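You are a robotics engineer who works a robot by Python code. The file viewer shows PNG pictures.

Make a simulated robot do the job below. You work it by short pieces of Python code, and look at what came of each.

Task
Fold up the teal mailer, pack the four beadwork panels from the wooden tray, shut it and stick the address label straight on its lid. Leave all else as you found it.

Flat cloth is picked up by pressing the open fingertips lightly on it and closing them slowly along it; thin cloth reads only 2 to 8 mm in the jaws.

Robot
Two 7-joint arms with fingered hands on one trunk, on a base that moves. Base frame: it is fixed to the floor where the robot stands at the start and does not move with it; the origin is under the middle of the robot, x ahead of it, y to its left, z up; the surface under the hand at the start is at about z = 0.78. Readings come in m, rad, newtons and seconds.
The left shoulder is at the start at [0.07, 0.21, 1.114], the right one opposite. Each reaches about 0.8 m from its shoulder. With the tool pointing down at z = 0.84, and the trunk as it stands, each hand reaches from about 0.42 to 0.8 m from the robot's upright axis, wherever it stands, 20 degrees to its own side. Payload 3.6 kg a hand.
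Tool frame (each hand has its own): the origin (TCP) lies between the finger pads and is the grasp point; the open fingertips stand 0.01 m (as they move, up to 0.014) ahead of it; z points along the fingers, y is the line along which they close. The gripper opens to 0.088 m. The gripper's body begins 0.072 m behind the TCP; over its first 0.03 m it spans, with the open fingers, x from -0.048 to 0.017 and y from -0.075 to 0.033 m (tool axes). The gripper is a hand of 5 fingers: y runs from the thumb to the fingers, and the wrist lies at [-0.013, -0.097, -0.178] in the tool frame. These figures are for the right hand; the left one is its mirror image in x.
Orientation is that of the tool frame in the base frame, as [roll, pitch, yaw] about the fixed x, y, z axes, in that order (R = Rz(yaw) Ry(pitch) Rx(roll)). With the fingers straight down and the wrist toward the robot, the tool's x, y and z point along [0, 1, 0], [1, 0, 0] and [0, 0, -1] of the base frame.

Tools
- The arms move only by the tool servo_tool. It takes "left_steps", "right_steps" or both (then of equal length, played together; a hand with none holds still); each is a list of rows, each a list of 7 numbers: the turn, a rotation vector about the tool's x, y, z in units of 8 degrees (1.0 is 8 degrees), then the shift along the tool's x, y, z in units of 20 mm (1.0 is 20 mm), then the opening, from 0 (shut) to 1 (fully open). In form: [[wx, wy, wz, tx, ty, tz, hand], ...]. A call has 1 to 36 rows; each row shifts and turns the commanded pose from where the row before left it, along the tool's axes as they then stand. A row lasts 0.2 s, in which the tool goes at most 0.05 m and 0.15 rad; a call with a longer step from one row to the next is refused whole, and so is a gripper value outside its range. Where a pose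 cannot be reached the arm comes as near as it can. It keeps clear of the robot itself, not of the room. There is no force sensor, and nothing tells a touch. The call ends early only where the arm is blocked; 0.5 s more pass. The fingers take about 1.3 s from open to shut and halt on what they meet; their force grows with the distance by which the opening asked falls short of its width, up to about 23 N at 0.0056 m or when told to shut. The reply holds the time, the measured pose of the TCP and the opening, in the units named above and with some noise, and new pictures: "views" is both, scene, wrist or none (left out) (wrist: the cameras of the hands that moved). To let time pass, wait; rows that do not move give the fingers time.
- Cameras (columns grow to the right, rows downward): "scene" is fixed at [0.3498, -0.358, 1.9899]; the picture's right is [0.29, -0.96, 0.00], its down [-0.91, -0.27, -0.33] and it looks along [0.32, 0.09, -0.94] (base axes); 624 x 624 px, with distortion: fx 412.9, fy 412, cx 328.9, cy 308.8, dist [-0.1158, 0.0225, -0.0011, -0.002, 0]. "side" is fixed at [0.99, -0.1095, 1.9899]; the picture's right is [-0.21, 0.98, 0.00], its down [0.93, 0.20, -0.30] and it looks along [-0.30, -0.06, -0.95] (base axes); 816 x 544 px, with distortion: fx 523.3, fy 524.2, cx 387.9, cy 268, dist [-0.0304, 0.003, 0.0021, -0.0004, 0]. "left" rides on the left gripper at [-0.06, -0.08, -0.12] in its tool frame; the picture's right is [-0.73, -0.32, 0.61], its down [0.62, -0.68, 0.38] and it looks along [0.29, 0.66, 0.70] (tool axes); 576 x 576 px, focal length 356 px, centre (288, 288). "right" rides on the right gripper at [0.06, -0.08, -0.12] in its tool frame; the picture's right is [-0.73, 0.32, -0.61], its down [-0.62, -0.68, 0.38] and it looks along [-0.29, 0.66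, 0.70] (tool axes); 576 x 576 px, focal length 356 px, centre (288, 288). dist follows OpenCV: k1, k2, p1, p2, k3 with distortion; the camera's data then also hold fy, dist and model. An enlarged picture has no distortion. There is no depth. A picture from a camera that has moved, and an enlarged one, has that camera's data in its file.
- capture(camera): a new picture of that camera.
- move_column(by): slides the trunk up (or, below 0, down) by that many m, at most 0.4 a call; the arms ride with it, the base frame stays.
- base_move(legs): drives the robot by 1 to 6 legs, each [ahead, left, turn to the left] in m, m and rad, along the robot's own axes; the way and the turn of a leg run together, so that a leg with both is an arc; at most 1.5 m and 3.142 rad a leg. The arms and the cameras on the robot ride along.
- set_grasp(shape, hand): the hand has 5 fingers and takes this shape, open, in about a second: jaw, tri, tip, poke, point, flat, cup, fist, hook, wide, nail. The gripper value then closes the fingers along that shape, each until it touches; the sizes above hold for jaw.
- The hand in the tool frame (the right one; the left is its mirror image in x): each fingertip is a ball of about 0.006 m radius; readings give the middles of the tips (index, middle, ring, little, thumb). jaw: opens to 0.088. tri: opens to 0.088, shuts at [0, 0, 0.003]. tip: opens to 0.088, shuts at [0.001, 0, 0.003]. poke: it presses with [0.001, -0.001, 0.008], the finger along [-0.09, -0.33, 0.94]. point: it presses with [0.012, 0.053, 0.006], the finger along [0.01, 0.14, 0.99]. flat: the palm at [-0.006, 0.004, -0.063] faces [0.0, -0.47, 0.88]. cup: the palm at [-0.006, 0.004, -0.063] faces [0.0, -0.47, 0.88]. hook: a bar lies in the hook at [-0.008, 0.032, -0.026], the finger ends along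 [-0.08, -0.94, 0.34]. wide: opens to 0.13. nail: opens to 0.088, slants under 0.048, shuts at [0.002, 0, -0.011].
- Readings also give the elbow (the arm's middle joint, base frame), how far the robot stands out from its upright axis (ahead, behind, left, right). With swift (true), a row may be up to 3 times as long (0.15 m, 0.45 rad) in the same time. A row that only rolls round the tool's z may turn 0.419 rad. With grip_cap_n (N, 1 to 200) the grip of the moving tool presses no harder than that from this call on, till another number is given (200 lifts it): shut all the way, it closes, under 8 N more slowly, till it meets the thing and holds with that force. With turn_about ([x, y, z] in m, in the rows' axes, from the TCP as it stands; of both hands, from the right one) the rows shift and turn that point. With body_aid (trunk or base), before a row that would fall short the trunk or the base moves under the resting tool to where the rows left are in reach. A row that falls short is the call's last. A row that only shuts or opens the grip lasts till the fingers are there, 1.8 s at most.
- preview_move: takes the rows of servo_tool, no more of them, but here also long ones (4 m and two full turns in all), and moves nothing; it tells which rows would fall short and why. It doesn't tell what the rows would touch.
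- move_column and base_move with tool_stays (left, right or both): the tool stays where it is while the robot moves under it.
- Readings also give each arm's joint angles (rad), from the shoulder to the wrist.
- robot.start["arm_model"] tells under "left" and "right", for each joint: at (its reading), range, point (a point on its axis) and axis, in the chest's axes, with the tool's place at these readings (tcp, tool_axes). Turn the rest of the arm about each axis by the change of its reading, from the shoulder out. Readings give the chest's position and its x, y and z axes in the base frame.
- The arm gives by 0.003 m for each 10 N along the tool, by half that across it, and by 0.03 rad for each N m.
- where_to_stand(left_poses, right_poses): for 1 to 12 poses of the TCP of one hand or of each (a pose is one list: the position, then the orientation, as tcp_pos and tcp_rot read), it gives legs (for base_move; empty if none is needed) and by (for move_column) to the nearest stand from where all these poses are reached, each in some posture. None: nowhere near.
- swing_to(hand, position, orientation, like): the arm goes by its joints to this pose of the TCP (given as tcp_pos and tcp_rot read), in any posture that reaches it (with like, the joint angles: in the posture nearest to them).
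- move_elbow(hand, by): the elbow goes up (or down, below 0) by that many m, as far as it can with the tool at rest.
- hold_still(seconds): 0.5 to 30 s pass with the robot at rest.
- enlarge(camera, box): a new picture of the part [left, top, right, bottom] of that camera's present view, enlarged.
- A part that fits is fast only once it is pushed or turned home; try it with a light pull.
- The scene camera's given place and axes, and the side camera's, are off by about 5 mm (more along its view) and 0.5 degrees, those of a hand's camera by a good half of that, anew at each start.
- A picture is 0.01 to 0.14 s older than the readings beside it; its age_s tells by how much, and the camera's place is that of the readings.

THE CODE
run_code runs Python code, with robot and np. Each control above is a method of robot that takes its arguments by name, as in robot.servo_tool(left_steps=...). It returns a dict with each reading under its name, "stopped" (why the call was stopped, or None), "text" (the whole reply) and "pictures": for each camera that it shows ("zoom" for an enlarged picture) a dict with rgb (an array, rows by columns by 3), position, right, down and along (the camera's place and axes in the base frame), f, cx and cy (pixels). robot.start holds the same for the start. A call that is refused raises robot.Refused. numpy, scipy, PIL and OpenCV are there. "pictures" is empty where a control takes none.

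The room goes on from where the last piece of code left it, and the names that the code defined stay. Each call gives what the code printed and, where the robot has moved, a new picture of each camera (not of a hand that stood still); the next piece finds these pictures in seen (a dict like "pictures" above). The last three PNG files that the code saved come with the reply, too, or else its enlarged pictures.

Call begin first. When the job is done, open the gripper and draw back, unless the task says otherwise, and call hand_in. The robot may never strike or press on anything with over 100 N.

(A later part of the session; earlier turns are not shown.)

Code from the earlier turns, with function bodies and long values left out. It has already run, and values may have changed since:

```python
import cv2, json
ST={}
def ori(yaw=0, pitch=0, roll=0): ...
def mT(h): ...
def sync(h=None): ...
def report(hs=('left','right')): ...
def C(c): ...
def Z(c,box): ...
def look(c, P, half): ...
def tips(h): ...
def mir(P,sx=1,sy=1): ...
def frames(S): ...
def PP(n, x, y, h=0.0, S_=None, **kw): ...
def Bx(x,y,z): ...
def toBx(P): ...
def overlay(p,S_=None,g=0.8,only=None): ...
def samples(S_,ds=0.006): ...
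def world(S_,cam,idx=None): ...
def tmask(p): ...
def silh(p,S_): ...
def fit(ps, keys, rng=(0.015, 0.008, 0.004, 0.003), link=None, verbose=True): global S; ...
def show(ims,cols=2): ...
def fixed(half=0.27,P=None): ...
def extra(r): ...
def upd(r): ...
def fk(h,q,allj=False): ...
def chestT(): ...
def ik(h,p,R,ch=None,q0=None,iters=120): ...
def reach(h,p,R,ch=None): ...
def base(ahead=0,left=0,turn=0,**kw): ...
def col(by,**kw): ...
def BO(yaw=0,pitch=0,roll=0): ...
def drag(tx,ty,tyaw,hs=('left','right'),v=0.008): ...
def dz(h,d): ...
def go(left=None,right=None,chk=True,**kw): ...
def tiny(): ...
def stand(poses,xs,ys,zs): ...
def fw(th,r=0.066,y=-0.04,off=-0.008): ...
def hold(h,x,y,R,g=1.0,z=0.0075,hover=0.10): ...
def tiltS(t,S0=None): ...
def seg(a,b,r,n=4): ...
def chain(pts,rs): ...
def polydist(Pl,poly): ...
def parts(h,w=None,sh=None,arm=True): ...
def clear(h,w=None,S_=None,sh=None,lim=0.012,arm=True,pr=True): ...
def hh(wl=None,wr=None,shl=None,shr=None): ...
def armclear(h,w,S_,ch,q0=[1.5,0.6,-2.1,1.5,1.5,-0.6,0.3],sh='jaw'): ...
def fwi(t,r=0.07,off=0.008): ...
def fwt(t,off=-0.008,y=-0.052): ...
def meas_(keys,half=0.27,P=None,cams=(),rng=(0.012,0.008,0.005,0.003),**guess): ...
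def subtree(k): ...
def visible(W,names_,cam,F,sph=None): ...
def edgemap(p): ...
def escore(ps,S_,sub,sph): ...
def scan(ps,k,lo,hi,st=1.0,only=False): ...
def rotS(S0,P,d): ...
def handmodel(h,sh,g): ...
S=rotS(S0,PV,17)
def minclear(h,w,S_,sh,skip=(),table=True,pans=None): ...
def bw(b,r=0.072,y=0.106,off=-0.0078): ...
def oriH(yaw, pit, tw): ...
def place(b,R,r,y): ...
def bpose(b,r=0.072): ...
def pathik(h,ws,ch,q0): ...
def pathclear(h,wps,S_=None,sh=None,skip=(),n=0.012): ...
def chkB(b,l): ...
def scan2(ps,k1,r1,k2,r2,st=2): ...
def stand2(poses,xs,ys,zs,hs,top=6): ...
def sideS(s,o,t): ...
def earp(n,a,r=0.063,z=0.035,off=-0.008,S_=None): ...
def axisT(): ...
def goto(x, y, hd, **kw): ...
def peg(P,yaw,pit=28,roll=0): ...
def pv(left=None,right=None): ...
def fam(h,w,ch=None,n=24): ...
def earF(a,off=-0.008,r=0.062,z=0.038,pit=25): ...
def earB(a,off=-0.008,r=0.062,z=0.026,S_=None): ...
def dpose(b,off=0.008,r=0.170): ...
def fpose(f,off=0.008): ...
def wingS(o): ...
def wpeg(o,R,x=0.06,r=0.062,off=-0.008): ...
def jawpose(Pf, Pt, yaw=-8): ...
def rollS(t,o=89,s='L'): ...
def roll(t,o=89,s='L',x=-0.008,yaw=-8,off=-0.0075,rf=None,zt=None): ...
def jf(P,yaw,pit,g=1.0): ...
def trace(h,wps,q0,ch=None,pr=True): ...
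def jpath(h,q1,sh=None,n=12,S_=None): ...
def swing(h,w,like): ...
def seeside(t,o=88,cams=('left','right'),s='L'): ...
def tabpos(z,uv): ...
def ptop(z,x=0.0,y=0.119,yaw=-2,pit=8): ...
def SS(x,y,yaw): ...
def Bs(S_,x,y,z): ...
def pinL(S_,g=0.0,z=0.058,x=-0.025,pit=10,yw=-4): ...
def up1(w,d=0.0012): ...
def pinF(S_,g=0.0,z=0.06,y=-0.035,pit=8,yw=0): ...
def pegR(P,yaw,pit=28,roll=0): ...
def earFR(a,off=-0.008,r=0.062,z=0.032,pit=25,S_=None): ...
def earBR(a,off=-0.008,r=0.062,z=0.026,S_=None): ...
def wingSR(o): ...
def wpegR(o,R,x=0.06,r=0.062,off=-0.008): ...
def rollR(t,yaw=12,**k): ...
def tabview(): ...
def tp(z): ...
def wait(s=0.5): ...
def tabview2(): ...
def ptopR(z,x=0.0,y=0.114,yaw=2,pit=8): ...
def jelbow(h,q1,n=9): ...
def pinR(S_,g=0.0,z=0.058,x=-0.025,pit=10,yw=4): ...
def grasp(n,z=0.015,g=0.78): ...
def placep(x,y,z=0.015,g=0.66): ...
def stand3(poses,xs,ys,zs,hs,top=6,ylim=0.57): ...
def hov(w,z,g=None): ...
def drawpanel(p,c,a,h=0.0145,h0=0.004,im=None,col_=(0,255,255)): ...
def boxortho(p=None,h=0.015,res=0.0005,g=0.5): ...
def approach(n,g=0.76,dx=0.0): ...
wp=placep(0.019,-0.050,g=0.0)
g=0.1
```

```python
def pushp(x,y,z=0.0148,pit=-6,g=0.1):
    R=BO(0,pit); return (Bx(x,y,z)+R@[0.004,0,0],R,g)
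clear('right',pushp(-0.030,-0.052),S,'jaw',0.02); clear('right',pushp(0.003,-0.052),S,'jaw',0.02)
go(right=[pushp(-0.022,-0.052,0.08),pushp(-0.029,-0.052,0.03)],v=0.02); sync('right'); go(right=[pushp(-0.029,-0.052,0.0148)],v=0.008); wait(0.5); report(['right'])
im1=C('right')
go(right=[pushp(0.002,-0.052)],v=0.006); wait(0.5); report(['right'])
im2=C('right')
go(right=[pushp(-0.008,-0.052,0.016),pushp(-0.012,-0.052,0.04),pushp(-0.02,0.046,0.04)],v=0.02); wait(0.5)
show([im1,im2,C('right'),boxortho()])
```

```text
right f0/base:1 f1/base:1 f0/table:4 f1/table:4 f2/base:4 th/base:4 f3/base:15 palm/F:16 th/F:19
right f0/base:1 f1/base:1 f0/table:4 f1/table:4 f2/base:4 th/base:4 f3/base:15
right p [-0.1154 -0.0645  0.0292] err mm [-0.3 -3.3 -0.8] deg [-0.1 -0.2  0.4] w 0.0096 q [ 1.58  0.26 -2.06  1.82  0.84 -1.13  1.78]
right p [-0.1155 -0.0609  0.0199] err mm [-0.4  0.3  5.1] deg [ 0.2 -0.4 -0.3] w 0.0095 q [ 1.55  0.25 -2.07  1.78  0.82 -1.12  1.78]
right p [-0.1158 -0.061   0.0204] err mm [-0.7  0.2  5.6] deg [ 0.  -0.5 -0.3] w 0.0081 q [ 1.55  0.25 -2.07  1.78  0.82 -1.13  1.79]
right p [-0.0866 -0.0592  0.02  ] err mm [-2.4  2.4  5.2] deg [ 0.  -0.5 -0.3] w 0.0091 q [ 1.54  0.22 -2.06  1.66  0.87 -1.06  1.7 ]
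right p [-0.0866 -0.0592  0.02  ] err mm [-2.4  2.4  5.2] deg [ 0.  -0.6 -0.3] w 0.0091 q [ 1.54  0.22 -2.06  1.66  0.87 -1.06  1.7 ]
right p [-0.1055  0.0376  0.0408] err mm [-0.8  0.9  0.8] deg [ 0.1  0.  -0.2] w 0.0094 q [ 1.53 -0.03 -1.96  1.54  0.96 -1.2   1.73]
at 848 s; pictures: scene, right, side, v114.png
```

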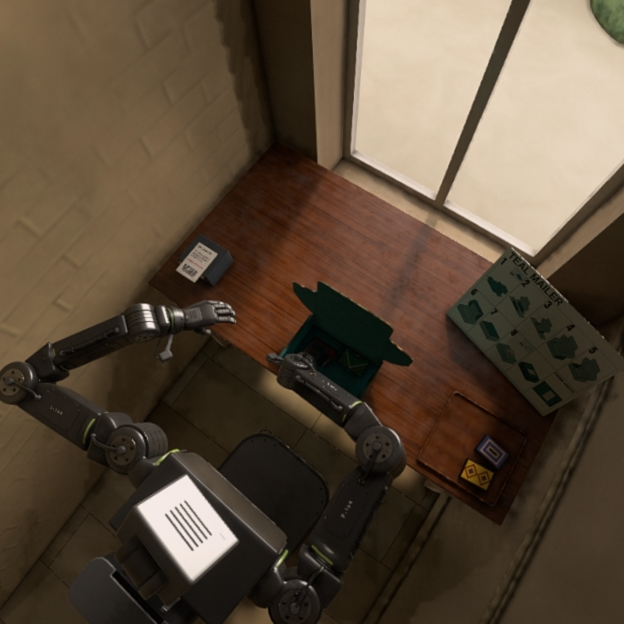

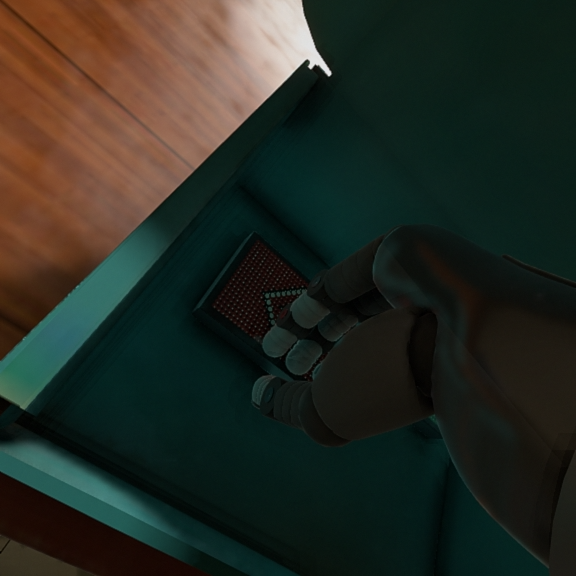

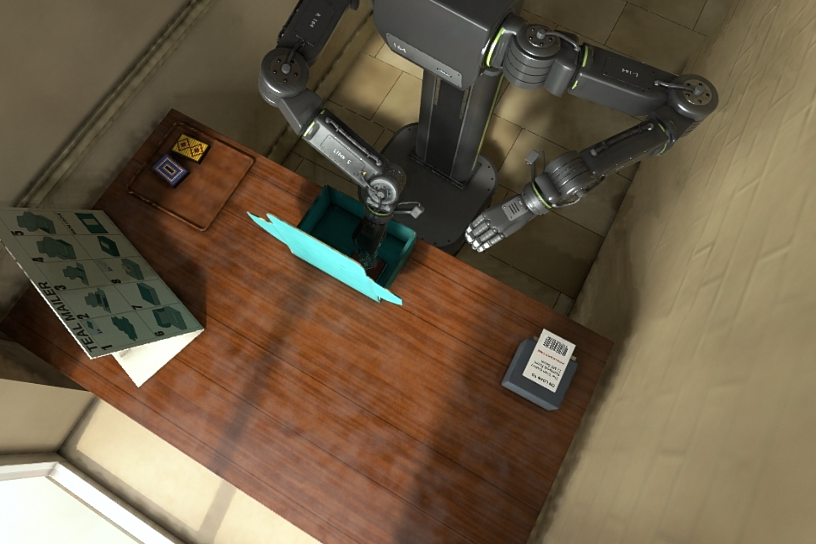

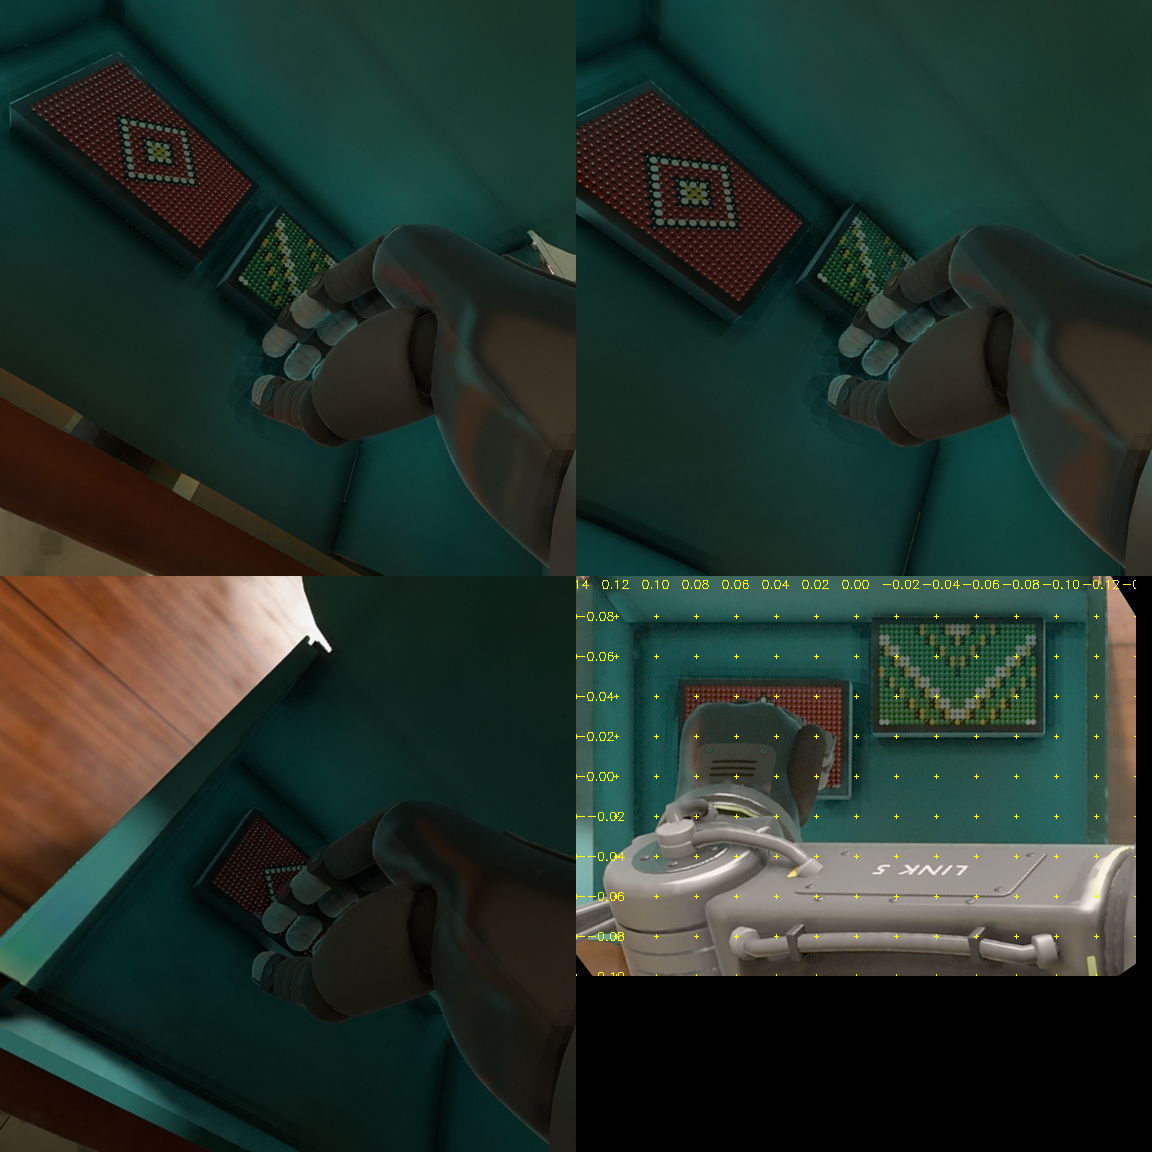

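```python
clear('right',pushp(-0.036,0.046,0.019),S,'jaw',0.02)
go(right=[pushp(-0.036,0.046,0.035)],v=0.012); sync('right'); go(right=[pushp(-0.036,0.046,0.019)],v=0.008); wait(0.5); report(['right'])
go(right=[pushp(-0.001,0.046,0.019)],v=0.006); wait(0.5); report(['right'])
im2=C('right')
go(right=[pushp(-0.012,0.046,0.022),pushp(-0.014,0.03,0.06),placep(-0.01,-0.02,0.13,0.3),hov(placep(-0.01,-0.10),0.135,0.6),((-0.11,-0.26,0.135),ori(20,0),0.76)],v=0.025); wait(0.5)
show([im2,boxortho(),look('side',(-0.08,-0.53,0.01),0.09),look('scene',(-0.08,-0.53,0.01),0.09)])
```

```text
right f0/base:6 f1/base:6 f2/base:9 th/base:9 th/F:13 palm/F:15 f3/base:20
right p [-0.1205  0.0371  0.0375] err mm [0.2 0.3 2.5] deg [ 0.3 -0.  -0.2] w 0.0094 q [ 1.52 -0.02 -1.97  1.59  0.92 -1.22  1.78]
right p [-0.1211  0.0394  0.018 ] err mm [-0.4  2.5 -1. ] deg [-0.2 -0.2 -0.3] w 0.0093 q [ 1.43 -0.02 -1.94  1.55  0.84 -1.25  1.75]
right p [-0.1211  0.0393  0.0178] err mm [-0.4  2.4 -1.2] deg [-0.2 -0.2 -0.3] w 0.0095 q [ 1.43 -0.02 -1.94  1.55  0.84 -1.25  1.75]
right p [-0.0865  0.0367  0.0175] err mm [-0.8  0.3 -1.5] deg [-0.2 -0.2 -0.3] w 0.009 q [ 1.39 -0.03 -1.88  1.41  0.85 -1.22  1.62]
right p [-0.0866  0.0367  0.0174] err mm [-0.9  0.3 -1.6] deg [-0.2 -0.2 -0.3] w 0.0091 q [ 1.39 -0.03 -1.88  1.41  0.85 -1.22  1.62]
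right p [-0.1098 -0.2597  0.1346] err mm [ 0.2  0.3 -0.4] deg [ 0.  -0.2 -0.3] w 0.0699 q [ 1.91  0.99 -2.17  2.08  1.04 -0.72  0.92]
at 858 s; pictures: scene, right, side, v115.png
```

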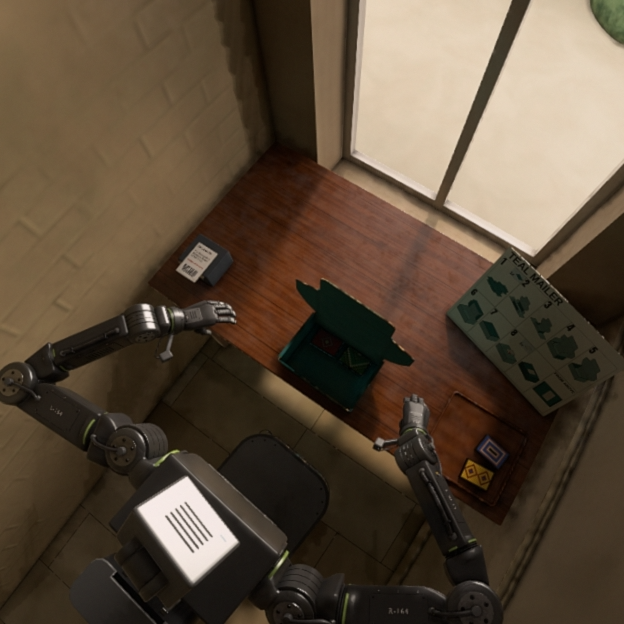

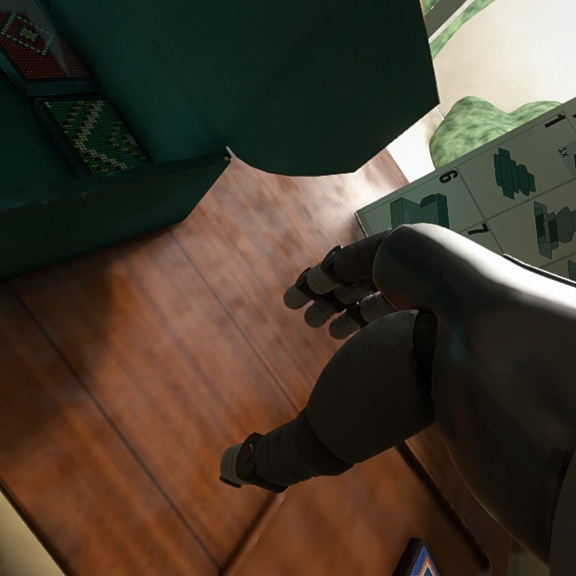

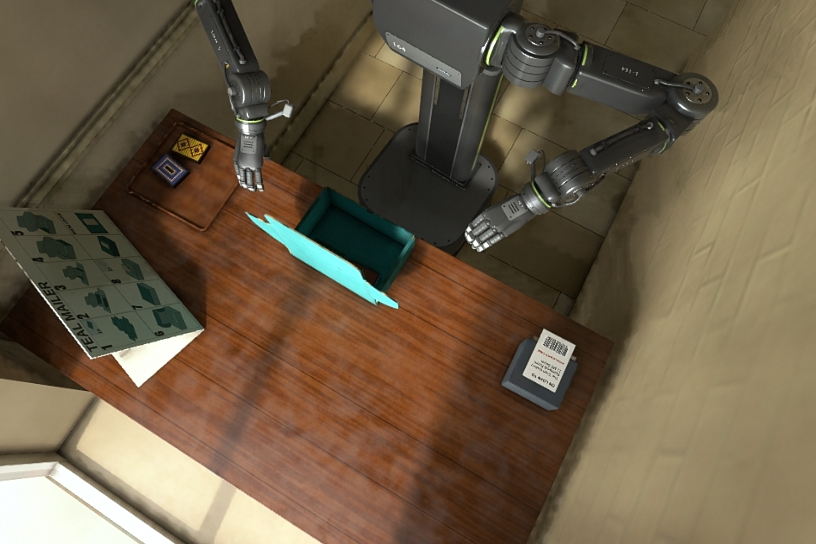

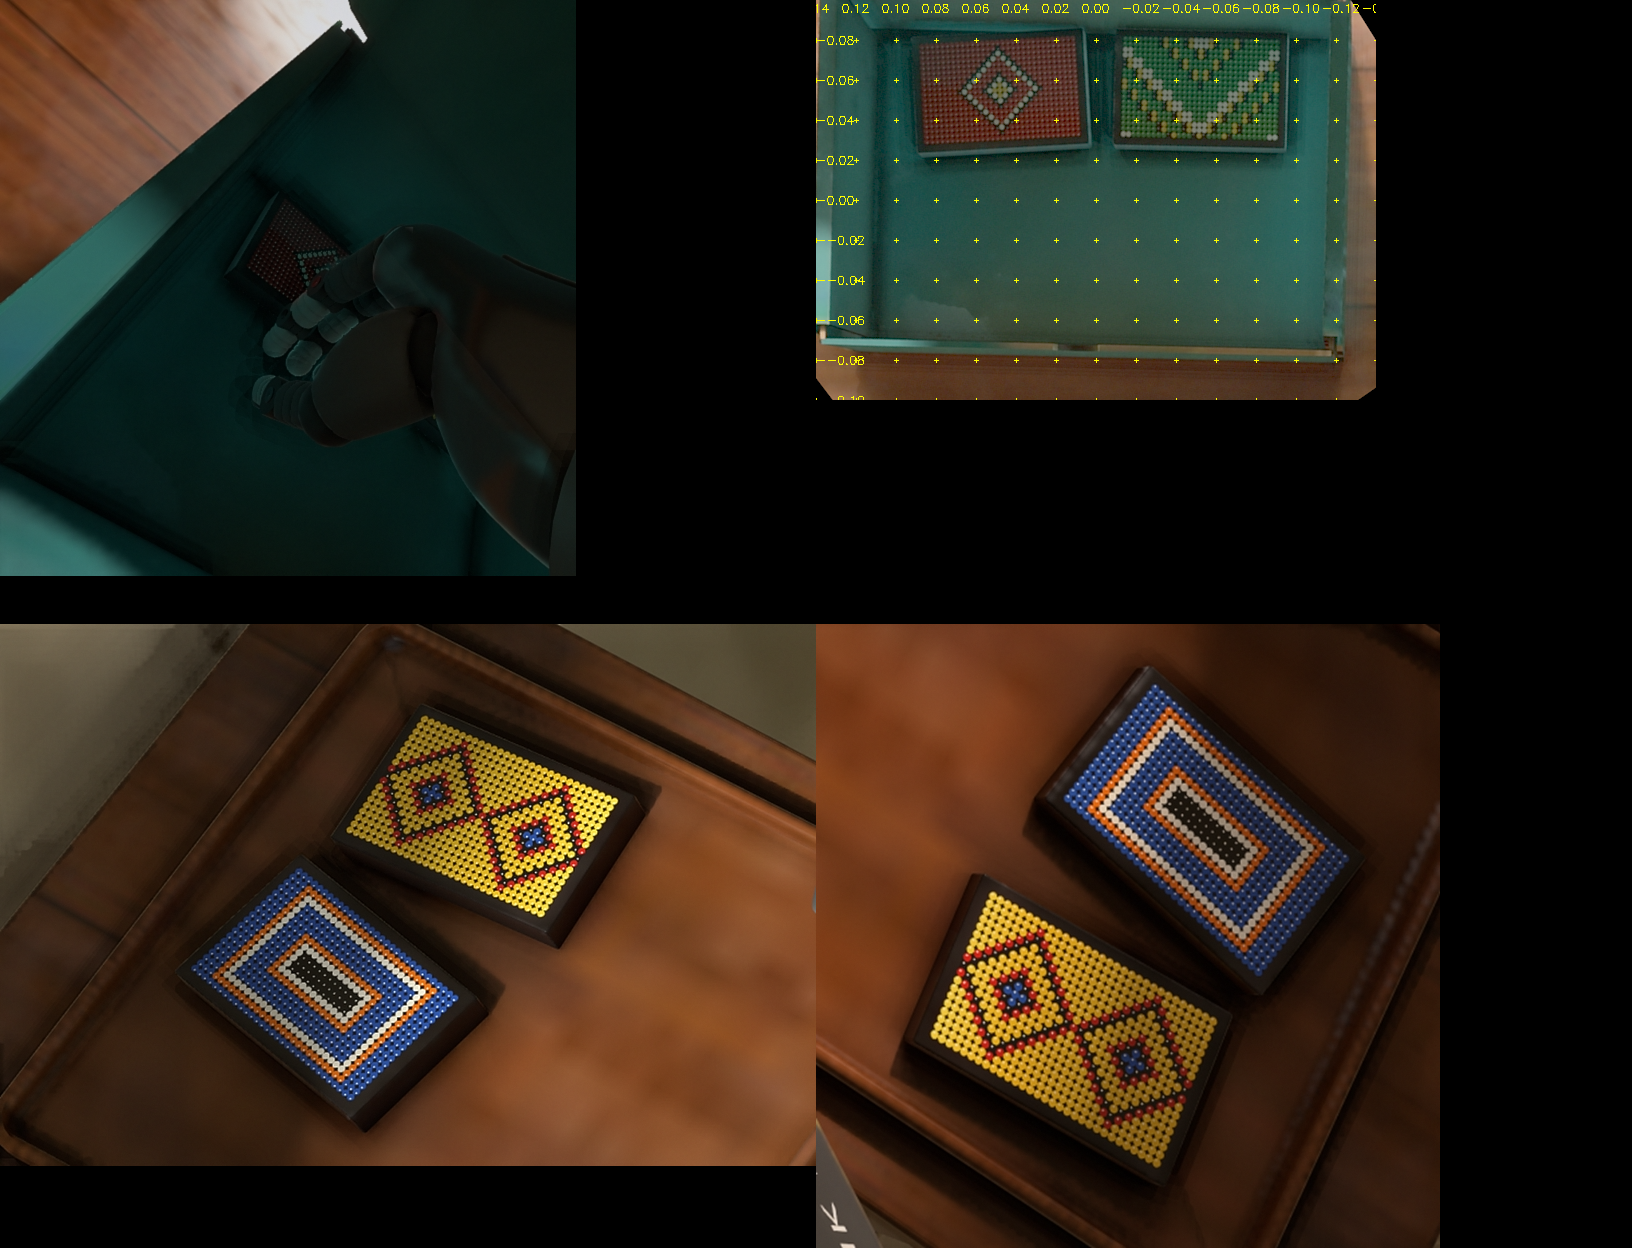

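```python
meas_(['x','y','yaw'],0.2,Bx(0.03,0,0.08),x=S['x']+0.007,yaw=S['yaw']-1.2)
print(S)
w,im=approach('blue',g=0.76,dx=0.0)
show([im,boxortho()])
```

```text
{'x': -0.0788, 'y': -0.014, 'yaw': -2.2} n 752 med mm 1.16
{'x': -0.07879197800281389, 'y': -0.013971869679562756, 'yaw': -2.177806960061107, 'z': 0, 'rx': 0.0, 'ry': 0, 'F': 87.0, 'B': 86.0, 'lid': 0, 'tuck': 1.0273830385455034, 'eFL': 90, 'eBL': 90, 'oL': 90, 'bL': 90.0, 'iL': 90.0, 'dL': 0.0, 'eFR': 90, 'eBR': 90, 'oR': 90, 'bR': 90.0, 'iR': 90.0, 'dR': 0.0}
right p [-0.037  -0.5314  0.0436] err mm [ 0.2 -0.2 -1.4] deg [-0.3  0.  -0. ] w 0.0699 q [ 1.59  1.07 -2.11  1.29  1.41 -0.46  0.48]
elbow [-0.3961 -0.5195  0.3558]
at 863 s; pictures: scene, right, side, v116.png
```

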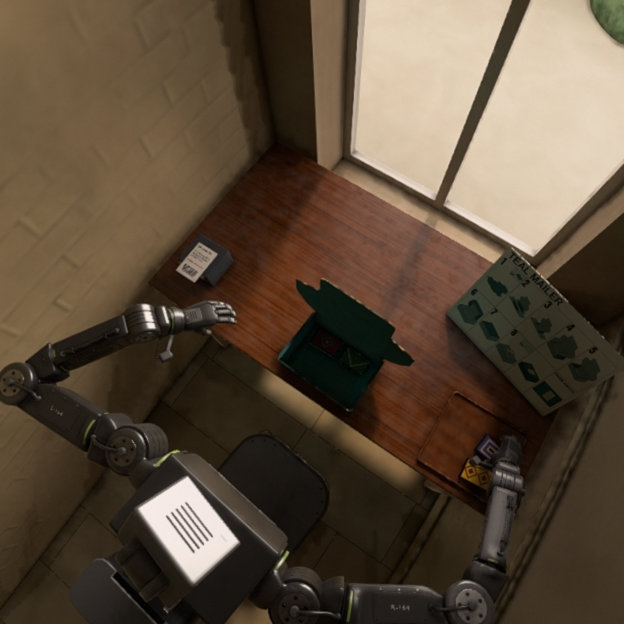

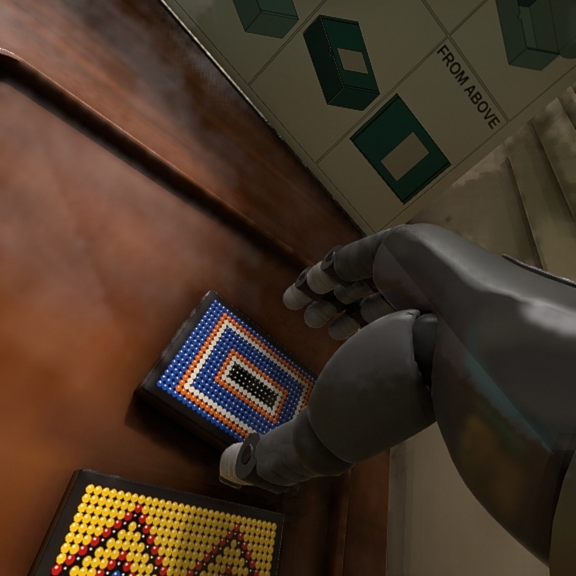

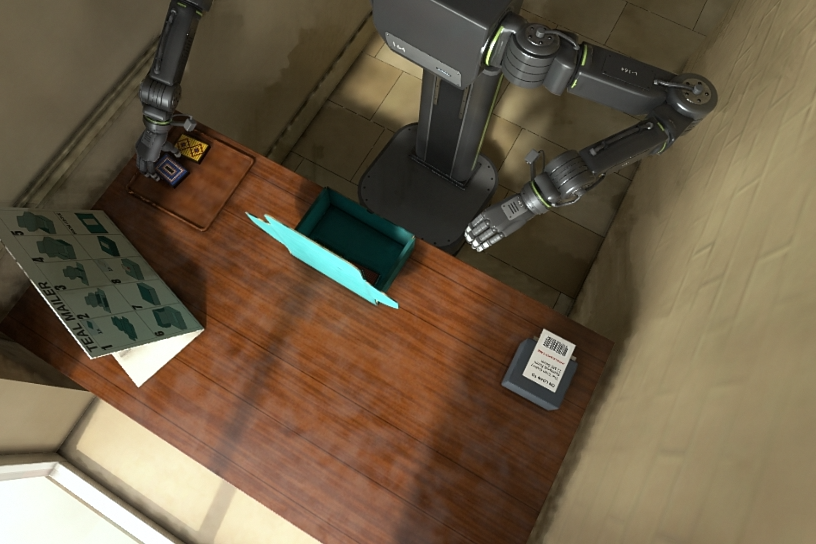

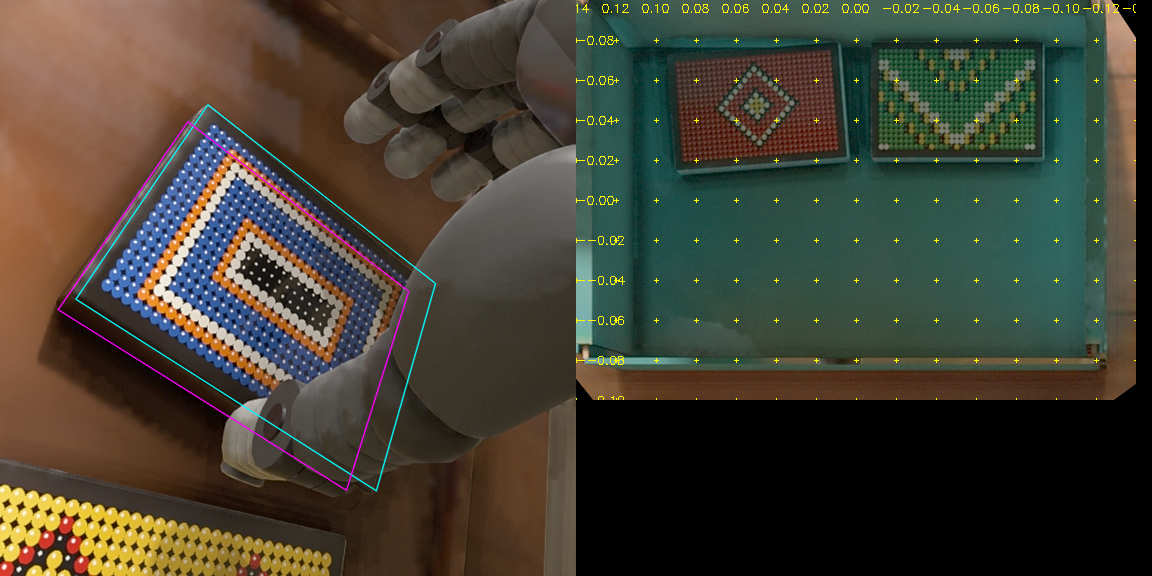

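```python
cardtop=Z('right',[330,70,490,230]); cardtop2=Z('right',[280,0,400,120])
w=(w[0]+w[1]@[0,0.001,0],w[1],0.73)
go(right=[hov(w,0.04)],quiet=True); wait(0.5)
go(right=[hov(w,0.0146)],v=0.01); wait(0.5); report(['right'])
im1=C('right')
e=mT('right')[0][2]
if e<0.0165:
    go(right=[(None,None,0.0)],grip_cap_n=10); wait(0.8); report(['right'])
    go(right=[dz('right',0.02)],v=0.008); go(right=[dz('right',0.09)],v=0.02); report(['right'])
show([im1,C('right'),cardtop,cardtop2])
```

```text
right p [-0.0358 -0.5302  0.0145] err mm [ 0.4  1.1 -0.1] deg [ 0.4 -0.2  0.1] w 0.0645 q [ 1.51  1.03 -2.09  1.22  1.45 -0.4   0.45]
right p [-0.0362 -0.5303  0.0145] err mm [ 0.   1.  -0.1] deg [ 0.4 -0.2  0.1] w 0.0645 q [ 1.51  1.03 -2.09  1.22  1.44 -0.4   0.46]
right p [-0.0362 -0.5303  0.0148] err mm [0.  1.  0.2] deg [ 0.4 -0.2  0.1] w 0.0532 q [ 1.51  1.03 -2.09  1.22  1.44 -0.4   0.46]
right p [-0.0361 -0.5304  0.0148] err mm [0.1 0.9 0.2] deg [ 0.4 -0.2  0.1] w 0.0532 q [ 1.51  1.03 -2.09  1.22  1.44 -0.4   0.46]
right p [-0.0369 -0.531   0.035 ] err mm [-0.7  0.3  0.4] deg [ 0.4 -0.2  0.1] w 0.0526 q [ 1.55  1.06 -2.08  1.26  1.44 -0.45  0.45]
right p [-0.0369 -0.5319  0.1242] err mm [-0.7 -0.6 -0.4] deg [ 0.4 -0.1  0.1] w 0.0526 q [ 1.8   1.14 -2.1   1.38  1.49 -0.66  0.4 ]
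right p [-0.0369 -0.5319  0.1242] err mm [-0.7 -0.6 -0.4] deg [ 0.4 -0.1  0.1] w 0.0526 q [ 1.8   1.14 -2.1   1.38  1.49 -0.66  0.4 ]
at 871 s; pictures: scene, right, side, v117.png
```

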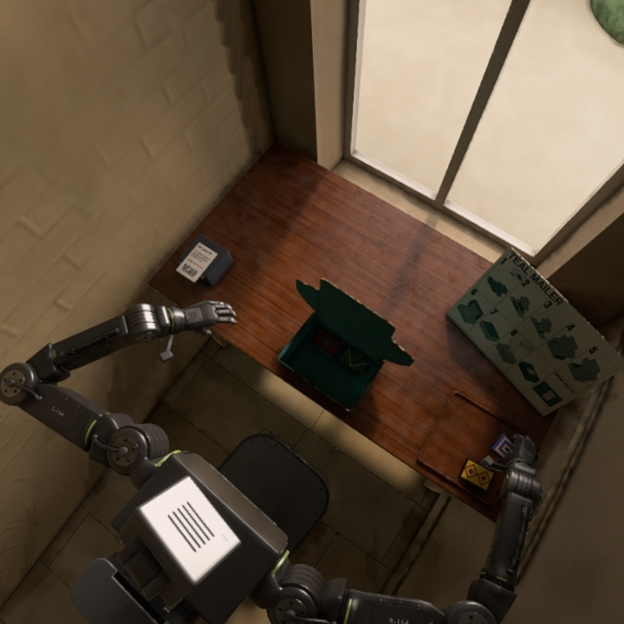

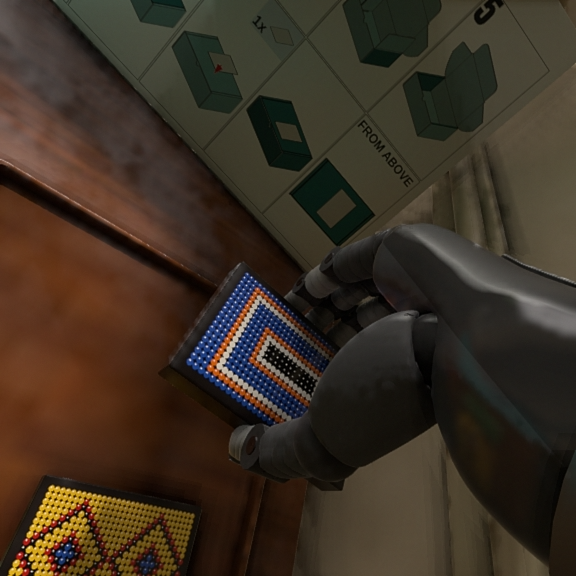

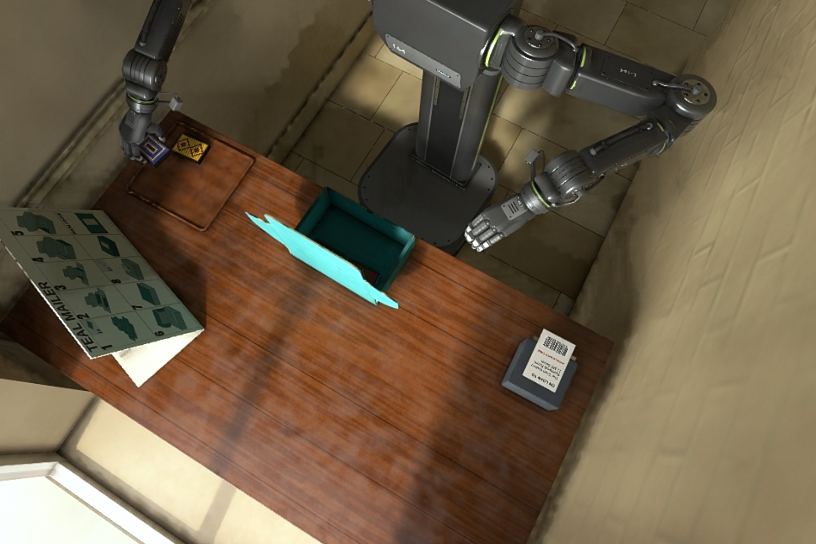

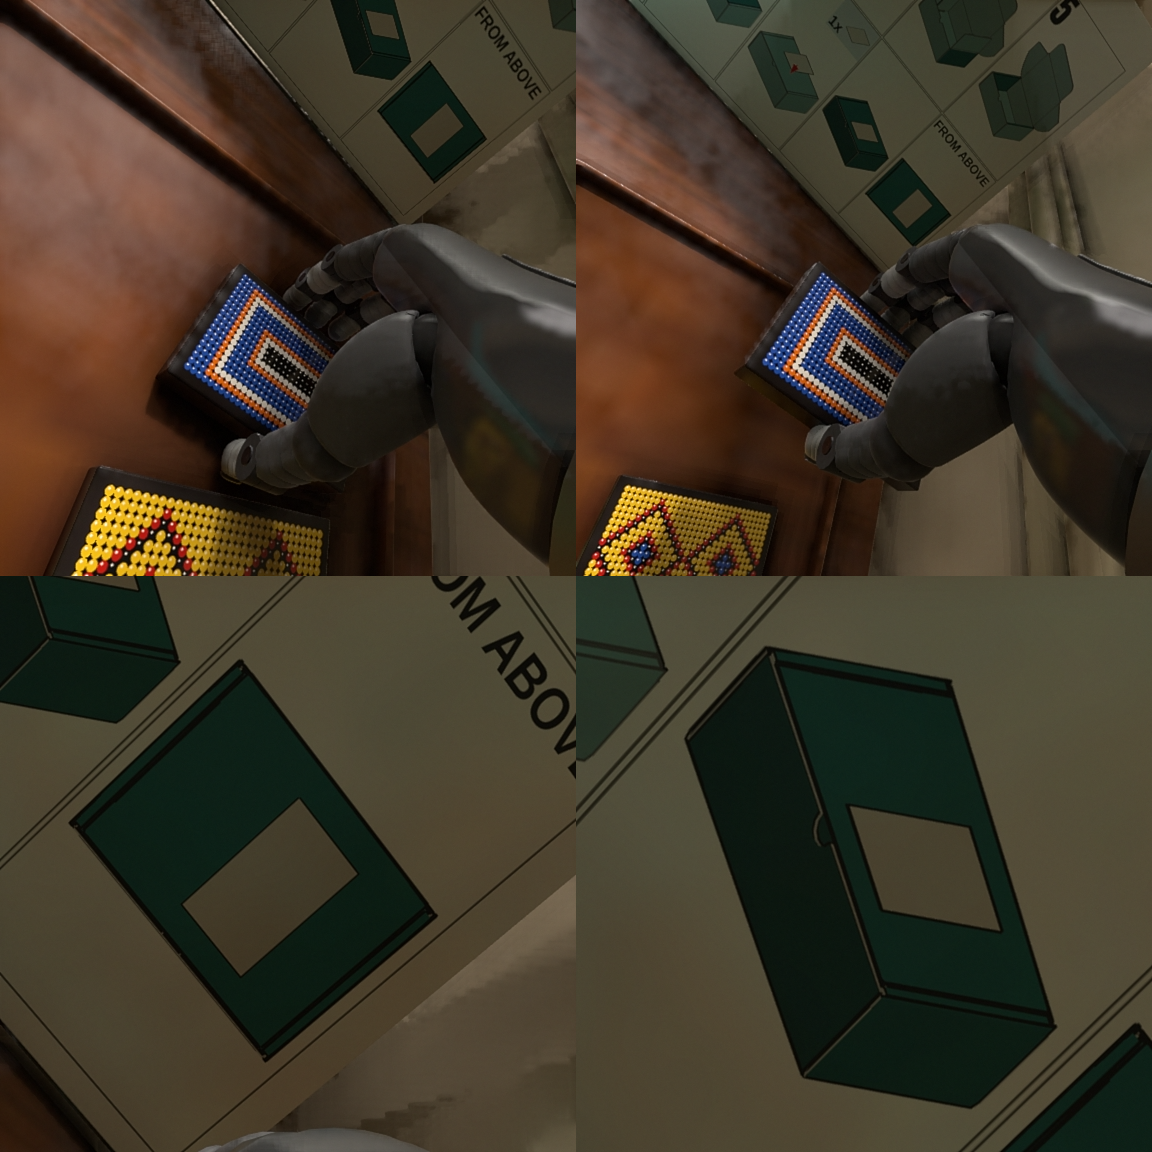

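```python
Hh=cv2.getPerspectiveTransform(np.float32([(242,85),(437,340),(265,485),(70,249)]),np.float32([(0.083,0.1255),(0.083,-0.1255),(-0.083,-0.1255),(-0.083,0.1255)]))
LC=cv2.perspectiveTransform(np.float32([[(302,222),(358,297),(241,401),(182,328)]]),Hh)[0]; print('label on card',LC,LC.mean(0))
wp=placep(-0.029,0.050,g=0.0)
for z in (0.1,0.07,0.04,0.0125): print(z,end=' '); clear('right',hov(wp,z,0.70),S,'jaw',0.02)
go(right=[((-0.11,-0.28,0.135),ori(30,0)),hov(placep(-0.02,-0.10),0.13)[:2],hov(placep(-0.02,0.05),0.125)[:2]],v=0.025); wait(0.5); sync('right'); go(right=[hov(placep(-0.02,0.05),0.07)[:2],hov(wp,0.05)[:2]],v=0.02)
wait(0.5); report(['right'])
show([C('right'),look('side',Bx(0,0,0.05),0.14)])
```

```text
label on card [[ 0.0584  0.0174]
 [ 0.0573 -0.0569]
 [-0.0565 -0.0582]
 [-0.0562  0.0189]] [ 0.0007 -0.0197]
0.1 right th/F:16
0.07 right th/F:7
0.04 right th/F:6
0.0125 right f0/base:0 f1/base:0 th/base:1 f0/table:3 f1/table:3 f2/base:3 th/F:4 th/table:4 palm/F:6 f3/base:14 wrist/F:18
right p [-0.0972  0.0411  0.1273] err mm [-0.4  0.3  2.3] deg [0.2 0.1 0.2] w 0.0532 q [ 1.73 -0.02 -1.92  1.65  1.03 -1.27  1.79]
right p [-0.1055  0.0402  0.0486] err mm [ 0.2 -0.9 -1.4] deg [ 0.3  0.  -0.3] w 0.0532 q [ 1.51 -0.03 -1.94  1.6   0.82 -1.3   1.82]
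right p [-0.1051  0.0407  0.0489] err mm [ 0.6 -0.4 -1.1] deg [ 0.3  0.  -0.3] w 0.0518 q [ 1.51 -0.03 -1.94  1.6   0.82 -1.3   1.82]
at 880 s; pictures: scene, right, side, v118.png
```

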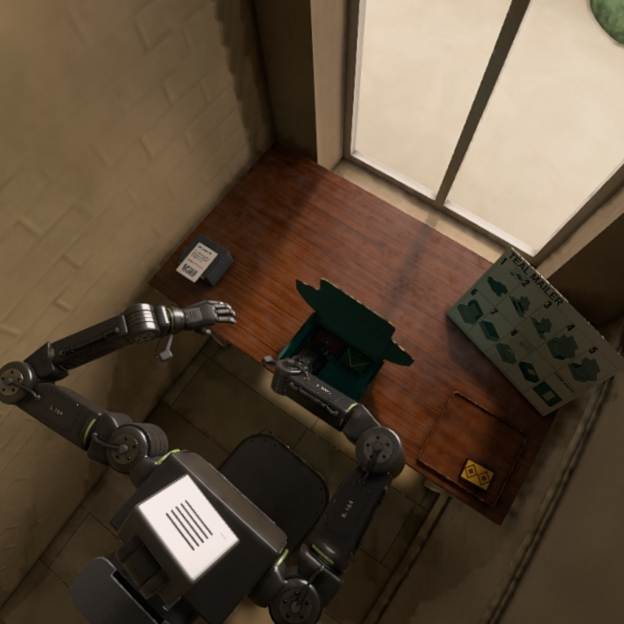

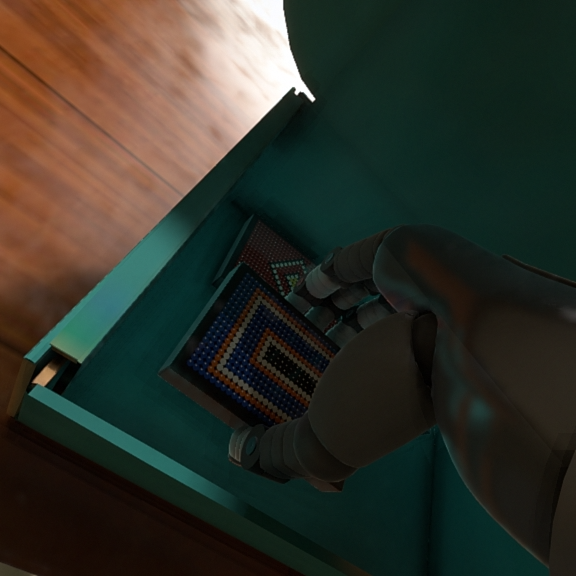

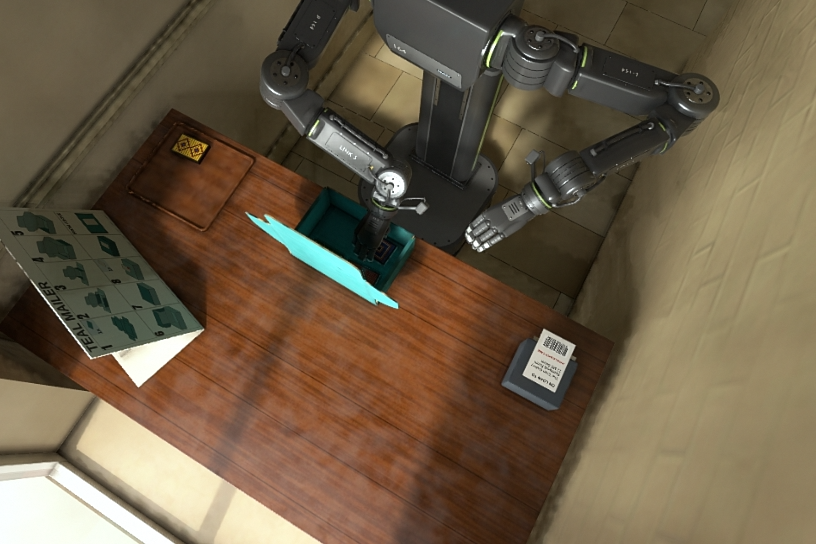

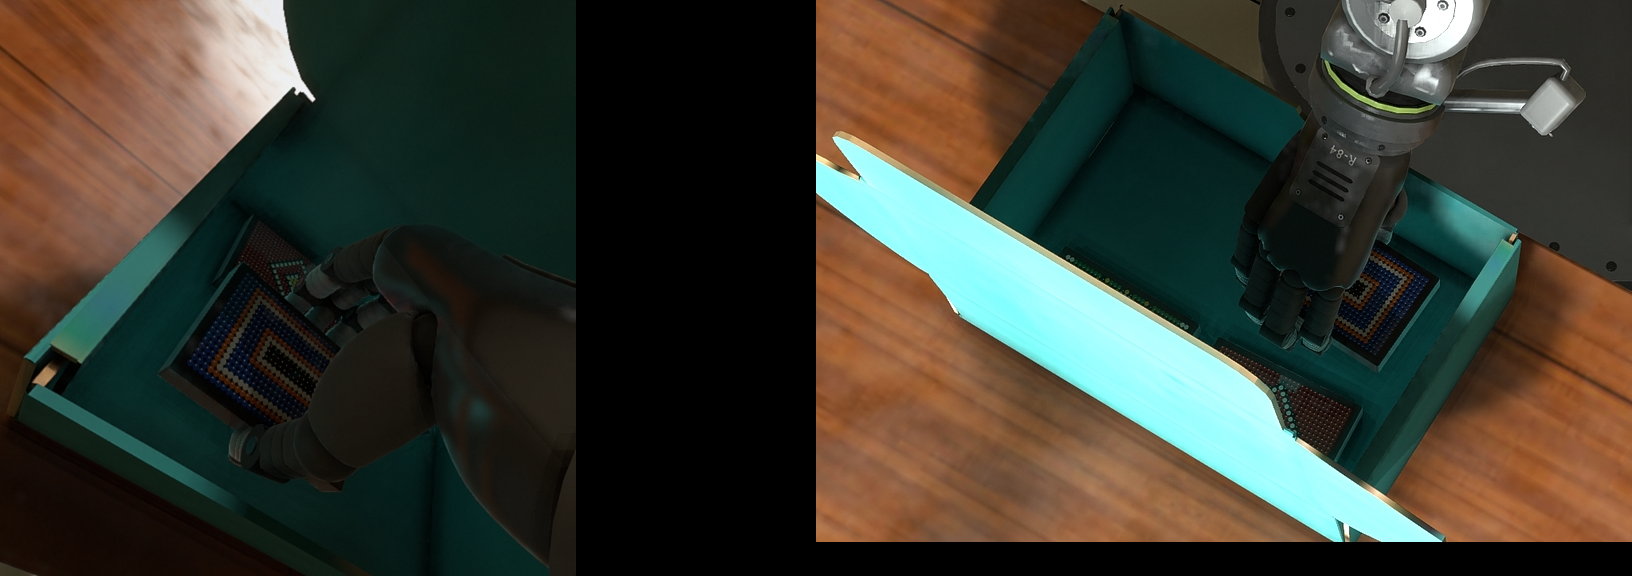

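```python
go(right=[hov(wp,0.025)[:2]],v=0.012); go(right=[hov(wp,0.0135)[:2]],v=0.006); wait(0.5); report(['right'])
im1=C('right')
if mT('right')[0][2]<0.017:
    go(right=[(None,None,0.70)]); wait(0.6)
    go(right=[hov(wp,0.03,0.70)],v=0.008); go(right=[hov(placep(-0.02,0.05),0.06,0.6),hov(placep(-0.015,0.04),0.125,0.6),hov(placep(-0.01,-0.10),0.135,0.6)],v=0.025)
    w,im=approach('yellow',g=0.73,dx=0.001)
    show([im1,im,boxortho()])
else: show([im1])
```

```text
right p [-0.1051  0.0411  0.0248] err mm [ 0.6  0.  -0.2] deg [ 0.3  0.1 -0.3] w 0.052 q [ 1.42 -0.03 -1.92  1.56  0.74 -1.3   1.8 ]
right p [-0.105   0.0411  0.013 ] err mm [ 0.7 -0.  -0.5] deg [ 0.3  0.  -0.3] w 0.052 q [ 1.38 -0.03 -1.92  1.53  0.7  -1.3   1.79]
right p [-0.105   0.0411  0.0129] err mm [ 0.7 -0.  -0.6] deg [ 0.3 -0.1 -0.3] w 0.052 q [ 1.38 -0.03 -1.92  1.53  0.7  -1.3   1.79]
right p [-0.1051  0.0411  0.0133] err mm [ 0.6  0.  -0.2] deg [ 0.3 -0.1 -0.3] w 0.0617 q [ 1.38 -0.03 -1.92  1.53  0.7  -1.3   1.79]
right p [-0.1064  0.0403  0.0294] err mm [-0.6 -0.8 -0.6] deg [ 0.3  0.  -0.3] w 0.061 q [ 1.42 -0.02 -1.91  1.56  0.74 -1.31  1.79]
right p [-0.0926 -0.1085  0.1345] err mm [-0.2  1.1 -0.5] deg [ 0.3  0.  -0.3] w 0.0524 q [ 1.86  0.42 -2.05  1.98  0.97 -1.14  1.73]
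right p [-0.1184 -0.5219  0.0458] err mm [-3.1 -0.6  0.8] deg [ 0.1 -0.1 -0. ] w 0.0637 q [ 1.66  1.34 -2.15  1.57  1.53 -0.43  0.1 ]
elbow [-0.474  -0.55    0.3565]
at 894 s; pictures: scene, right, side, v119.png
```

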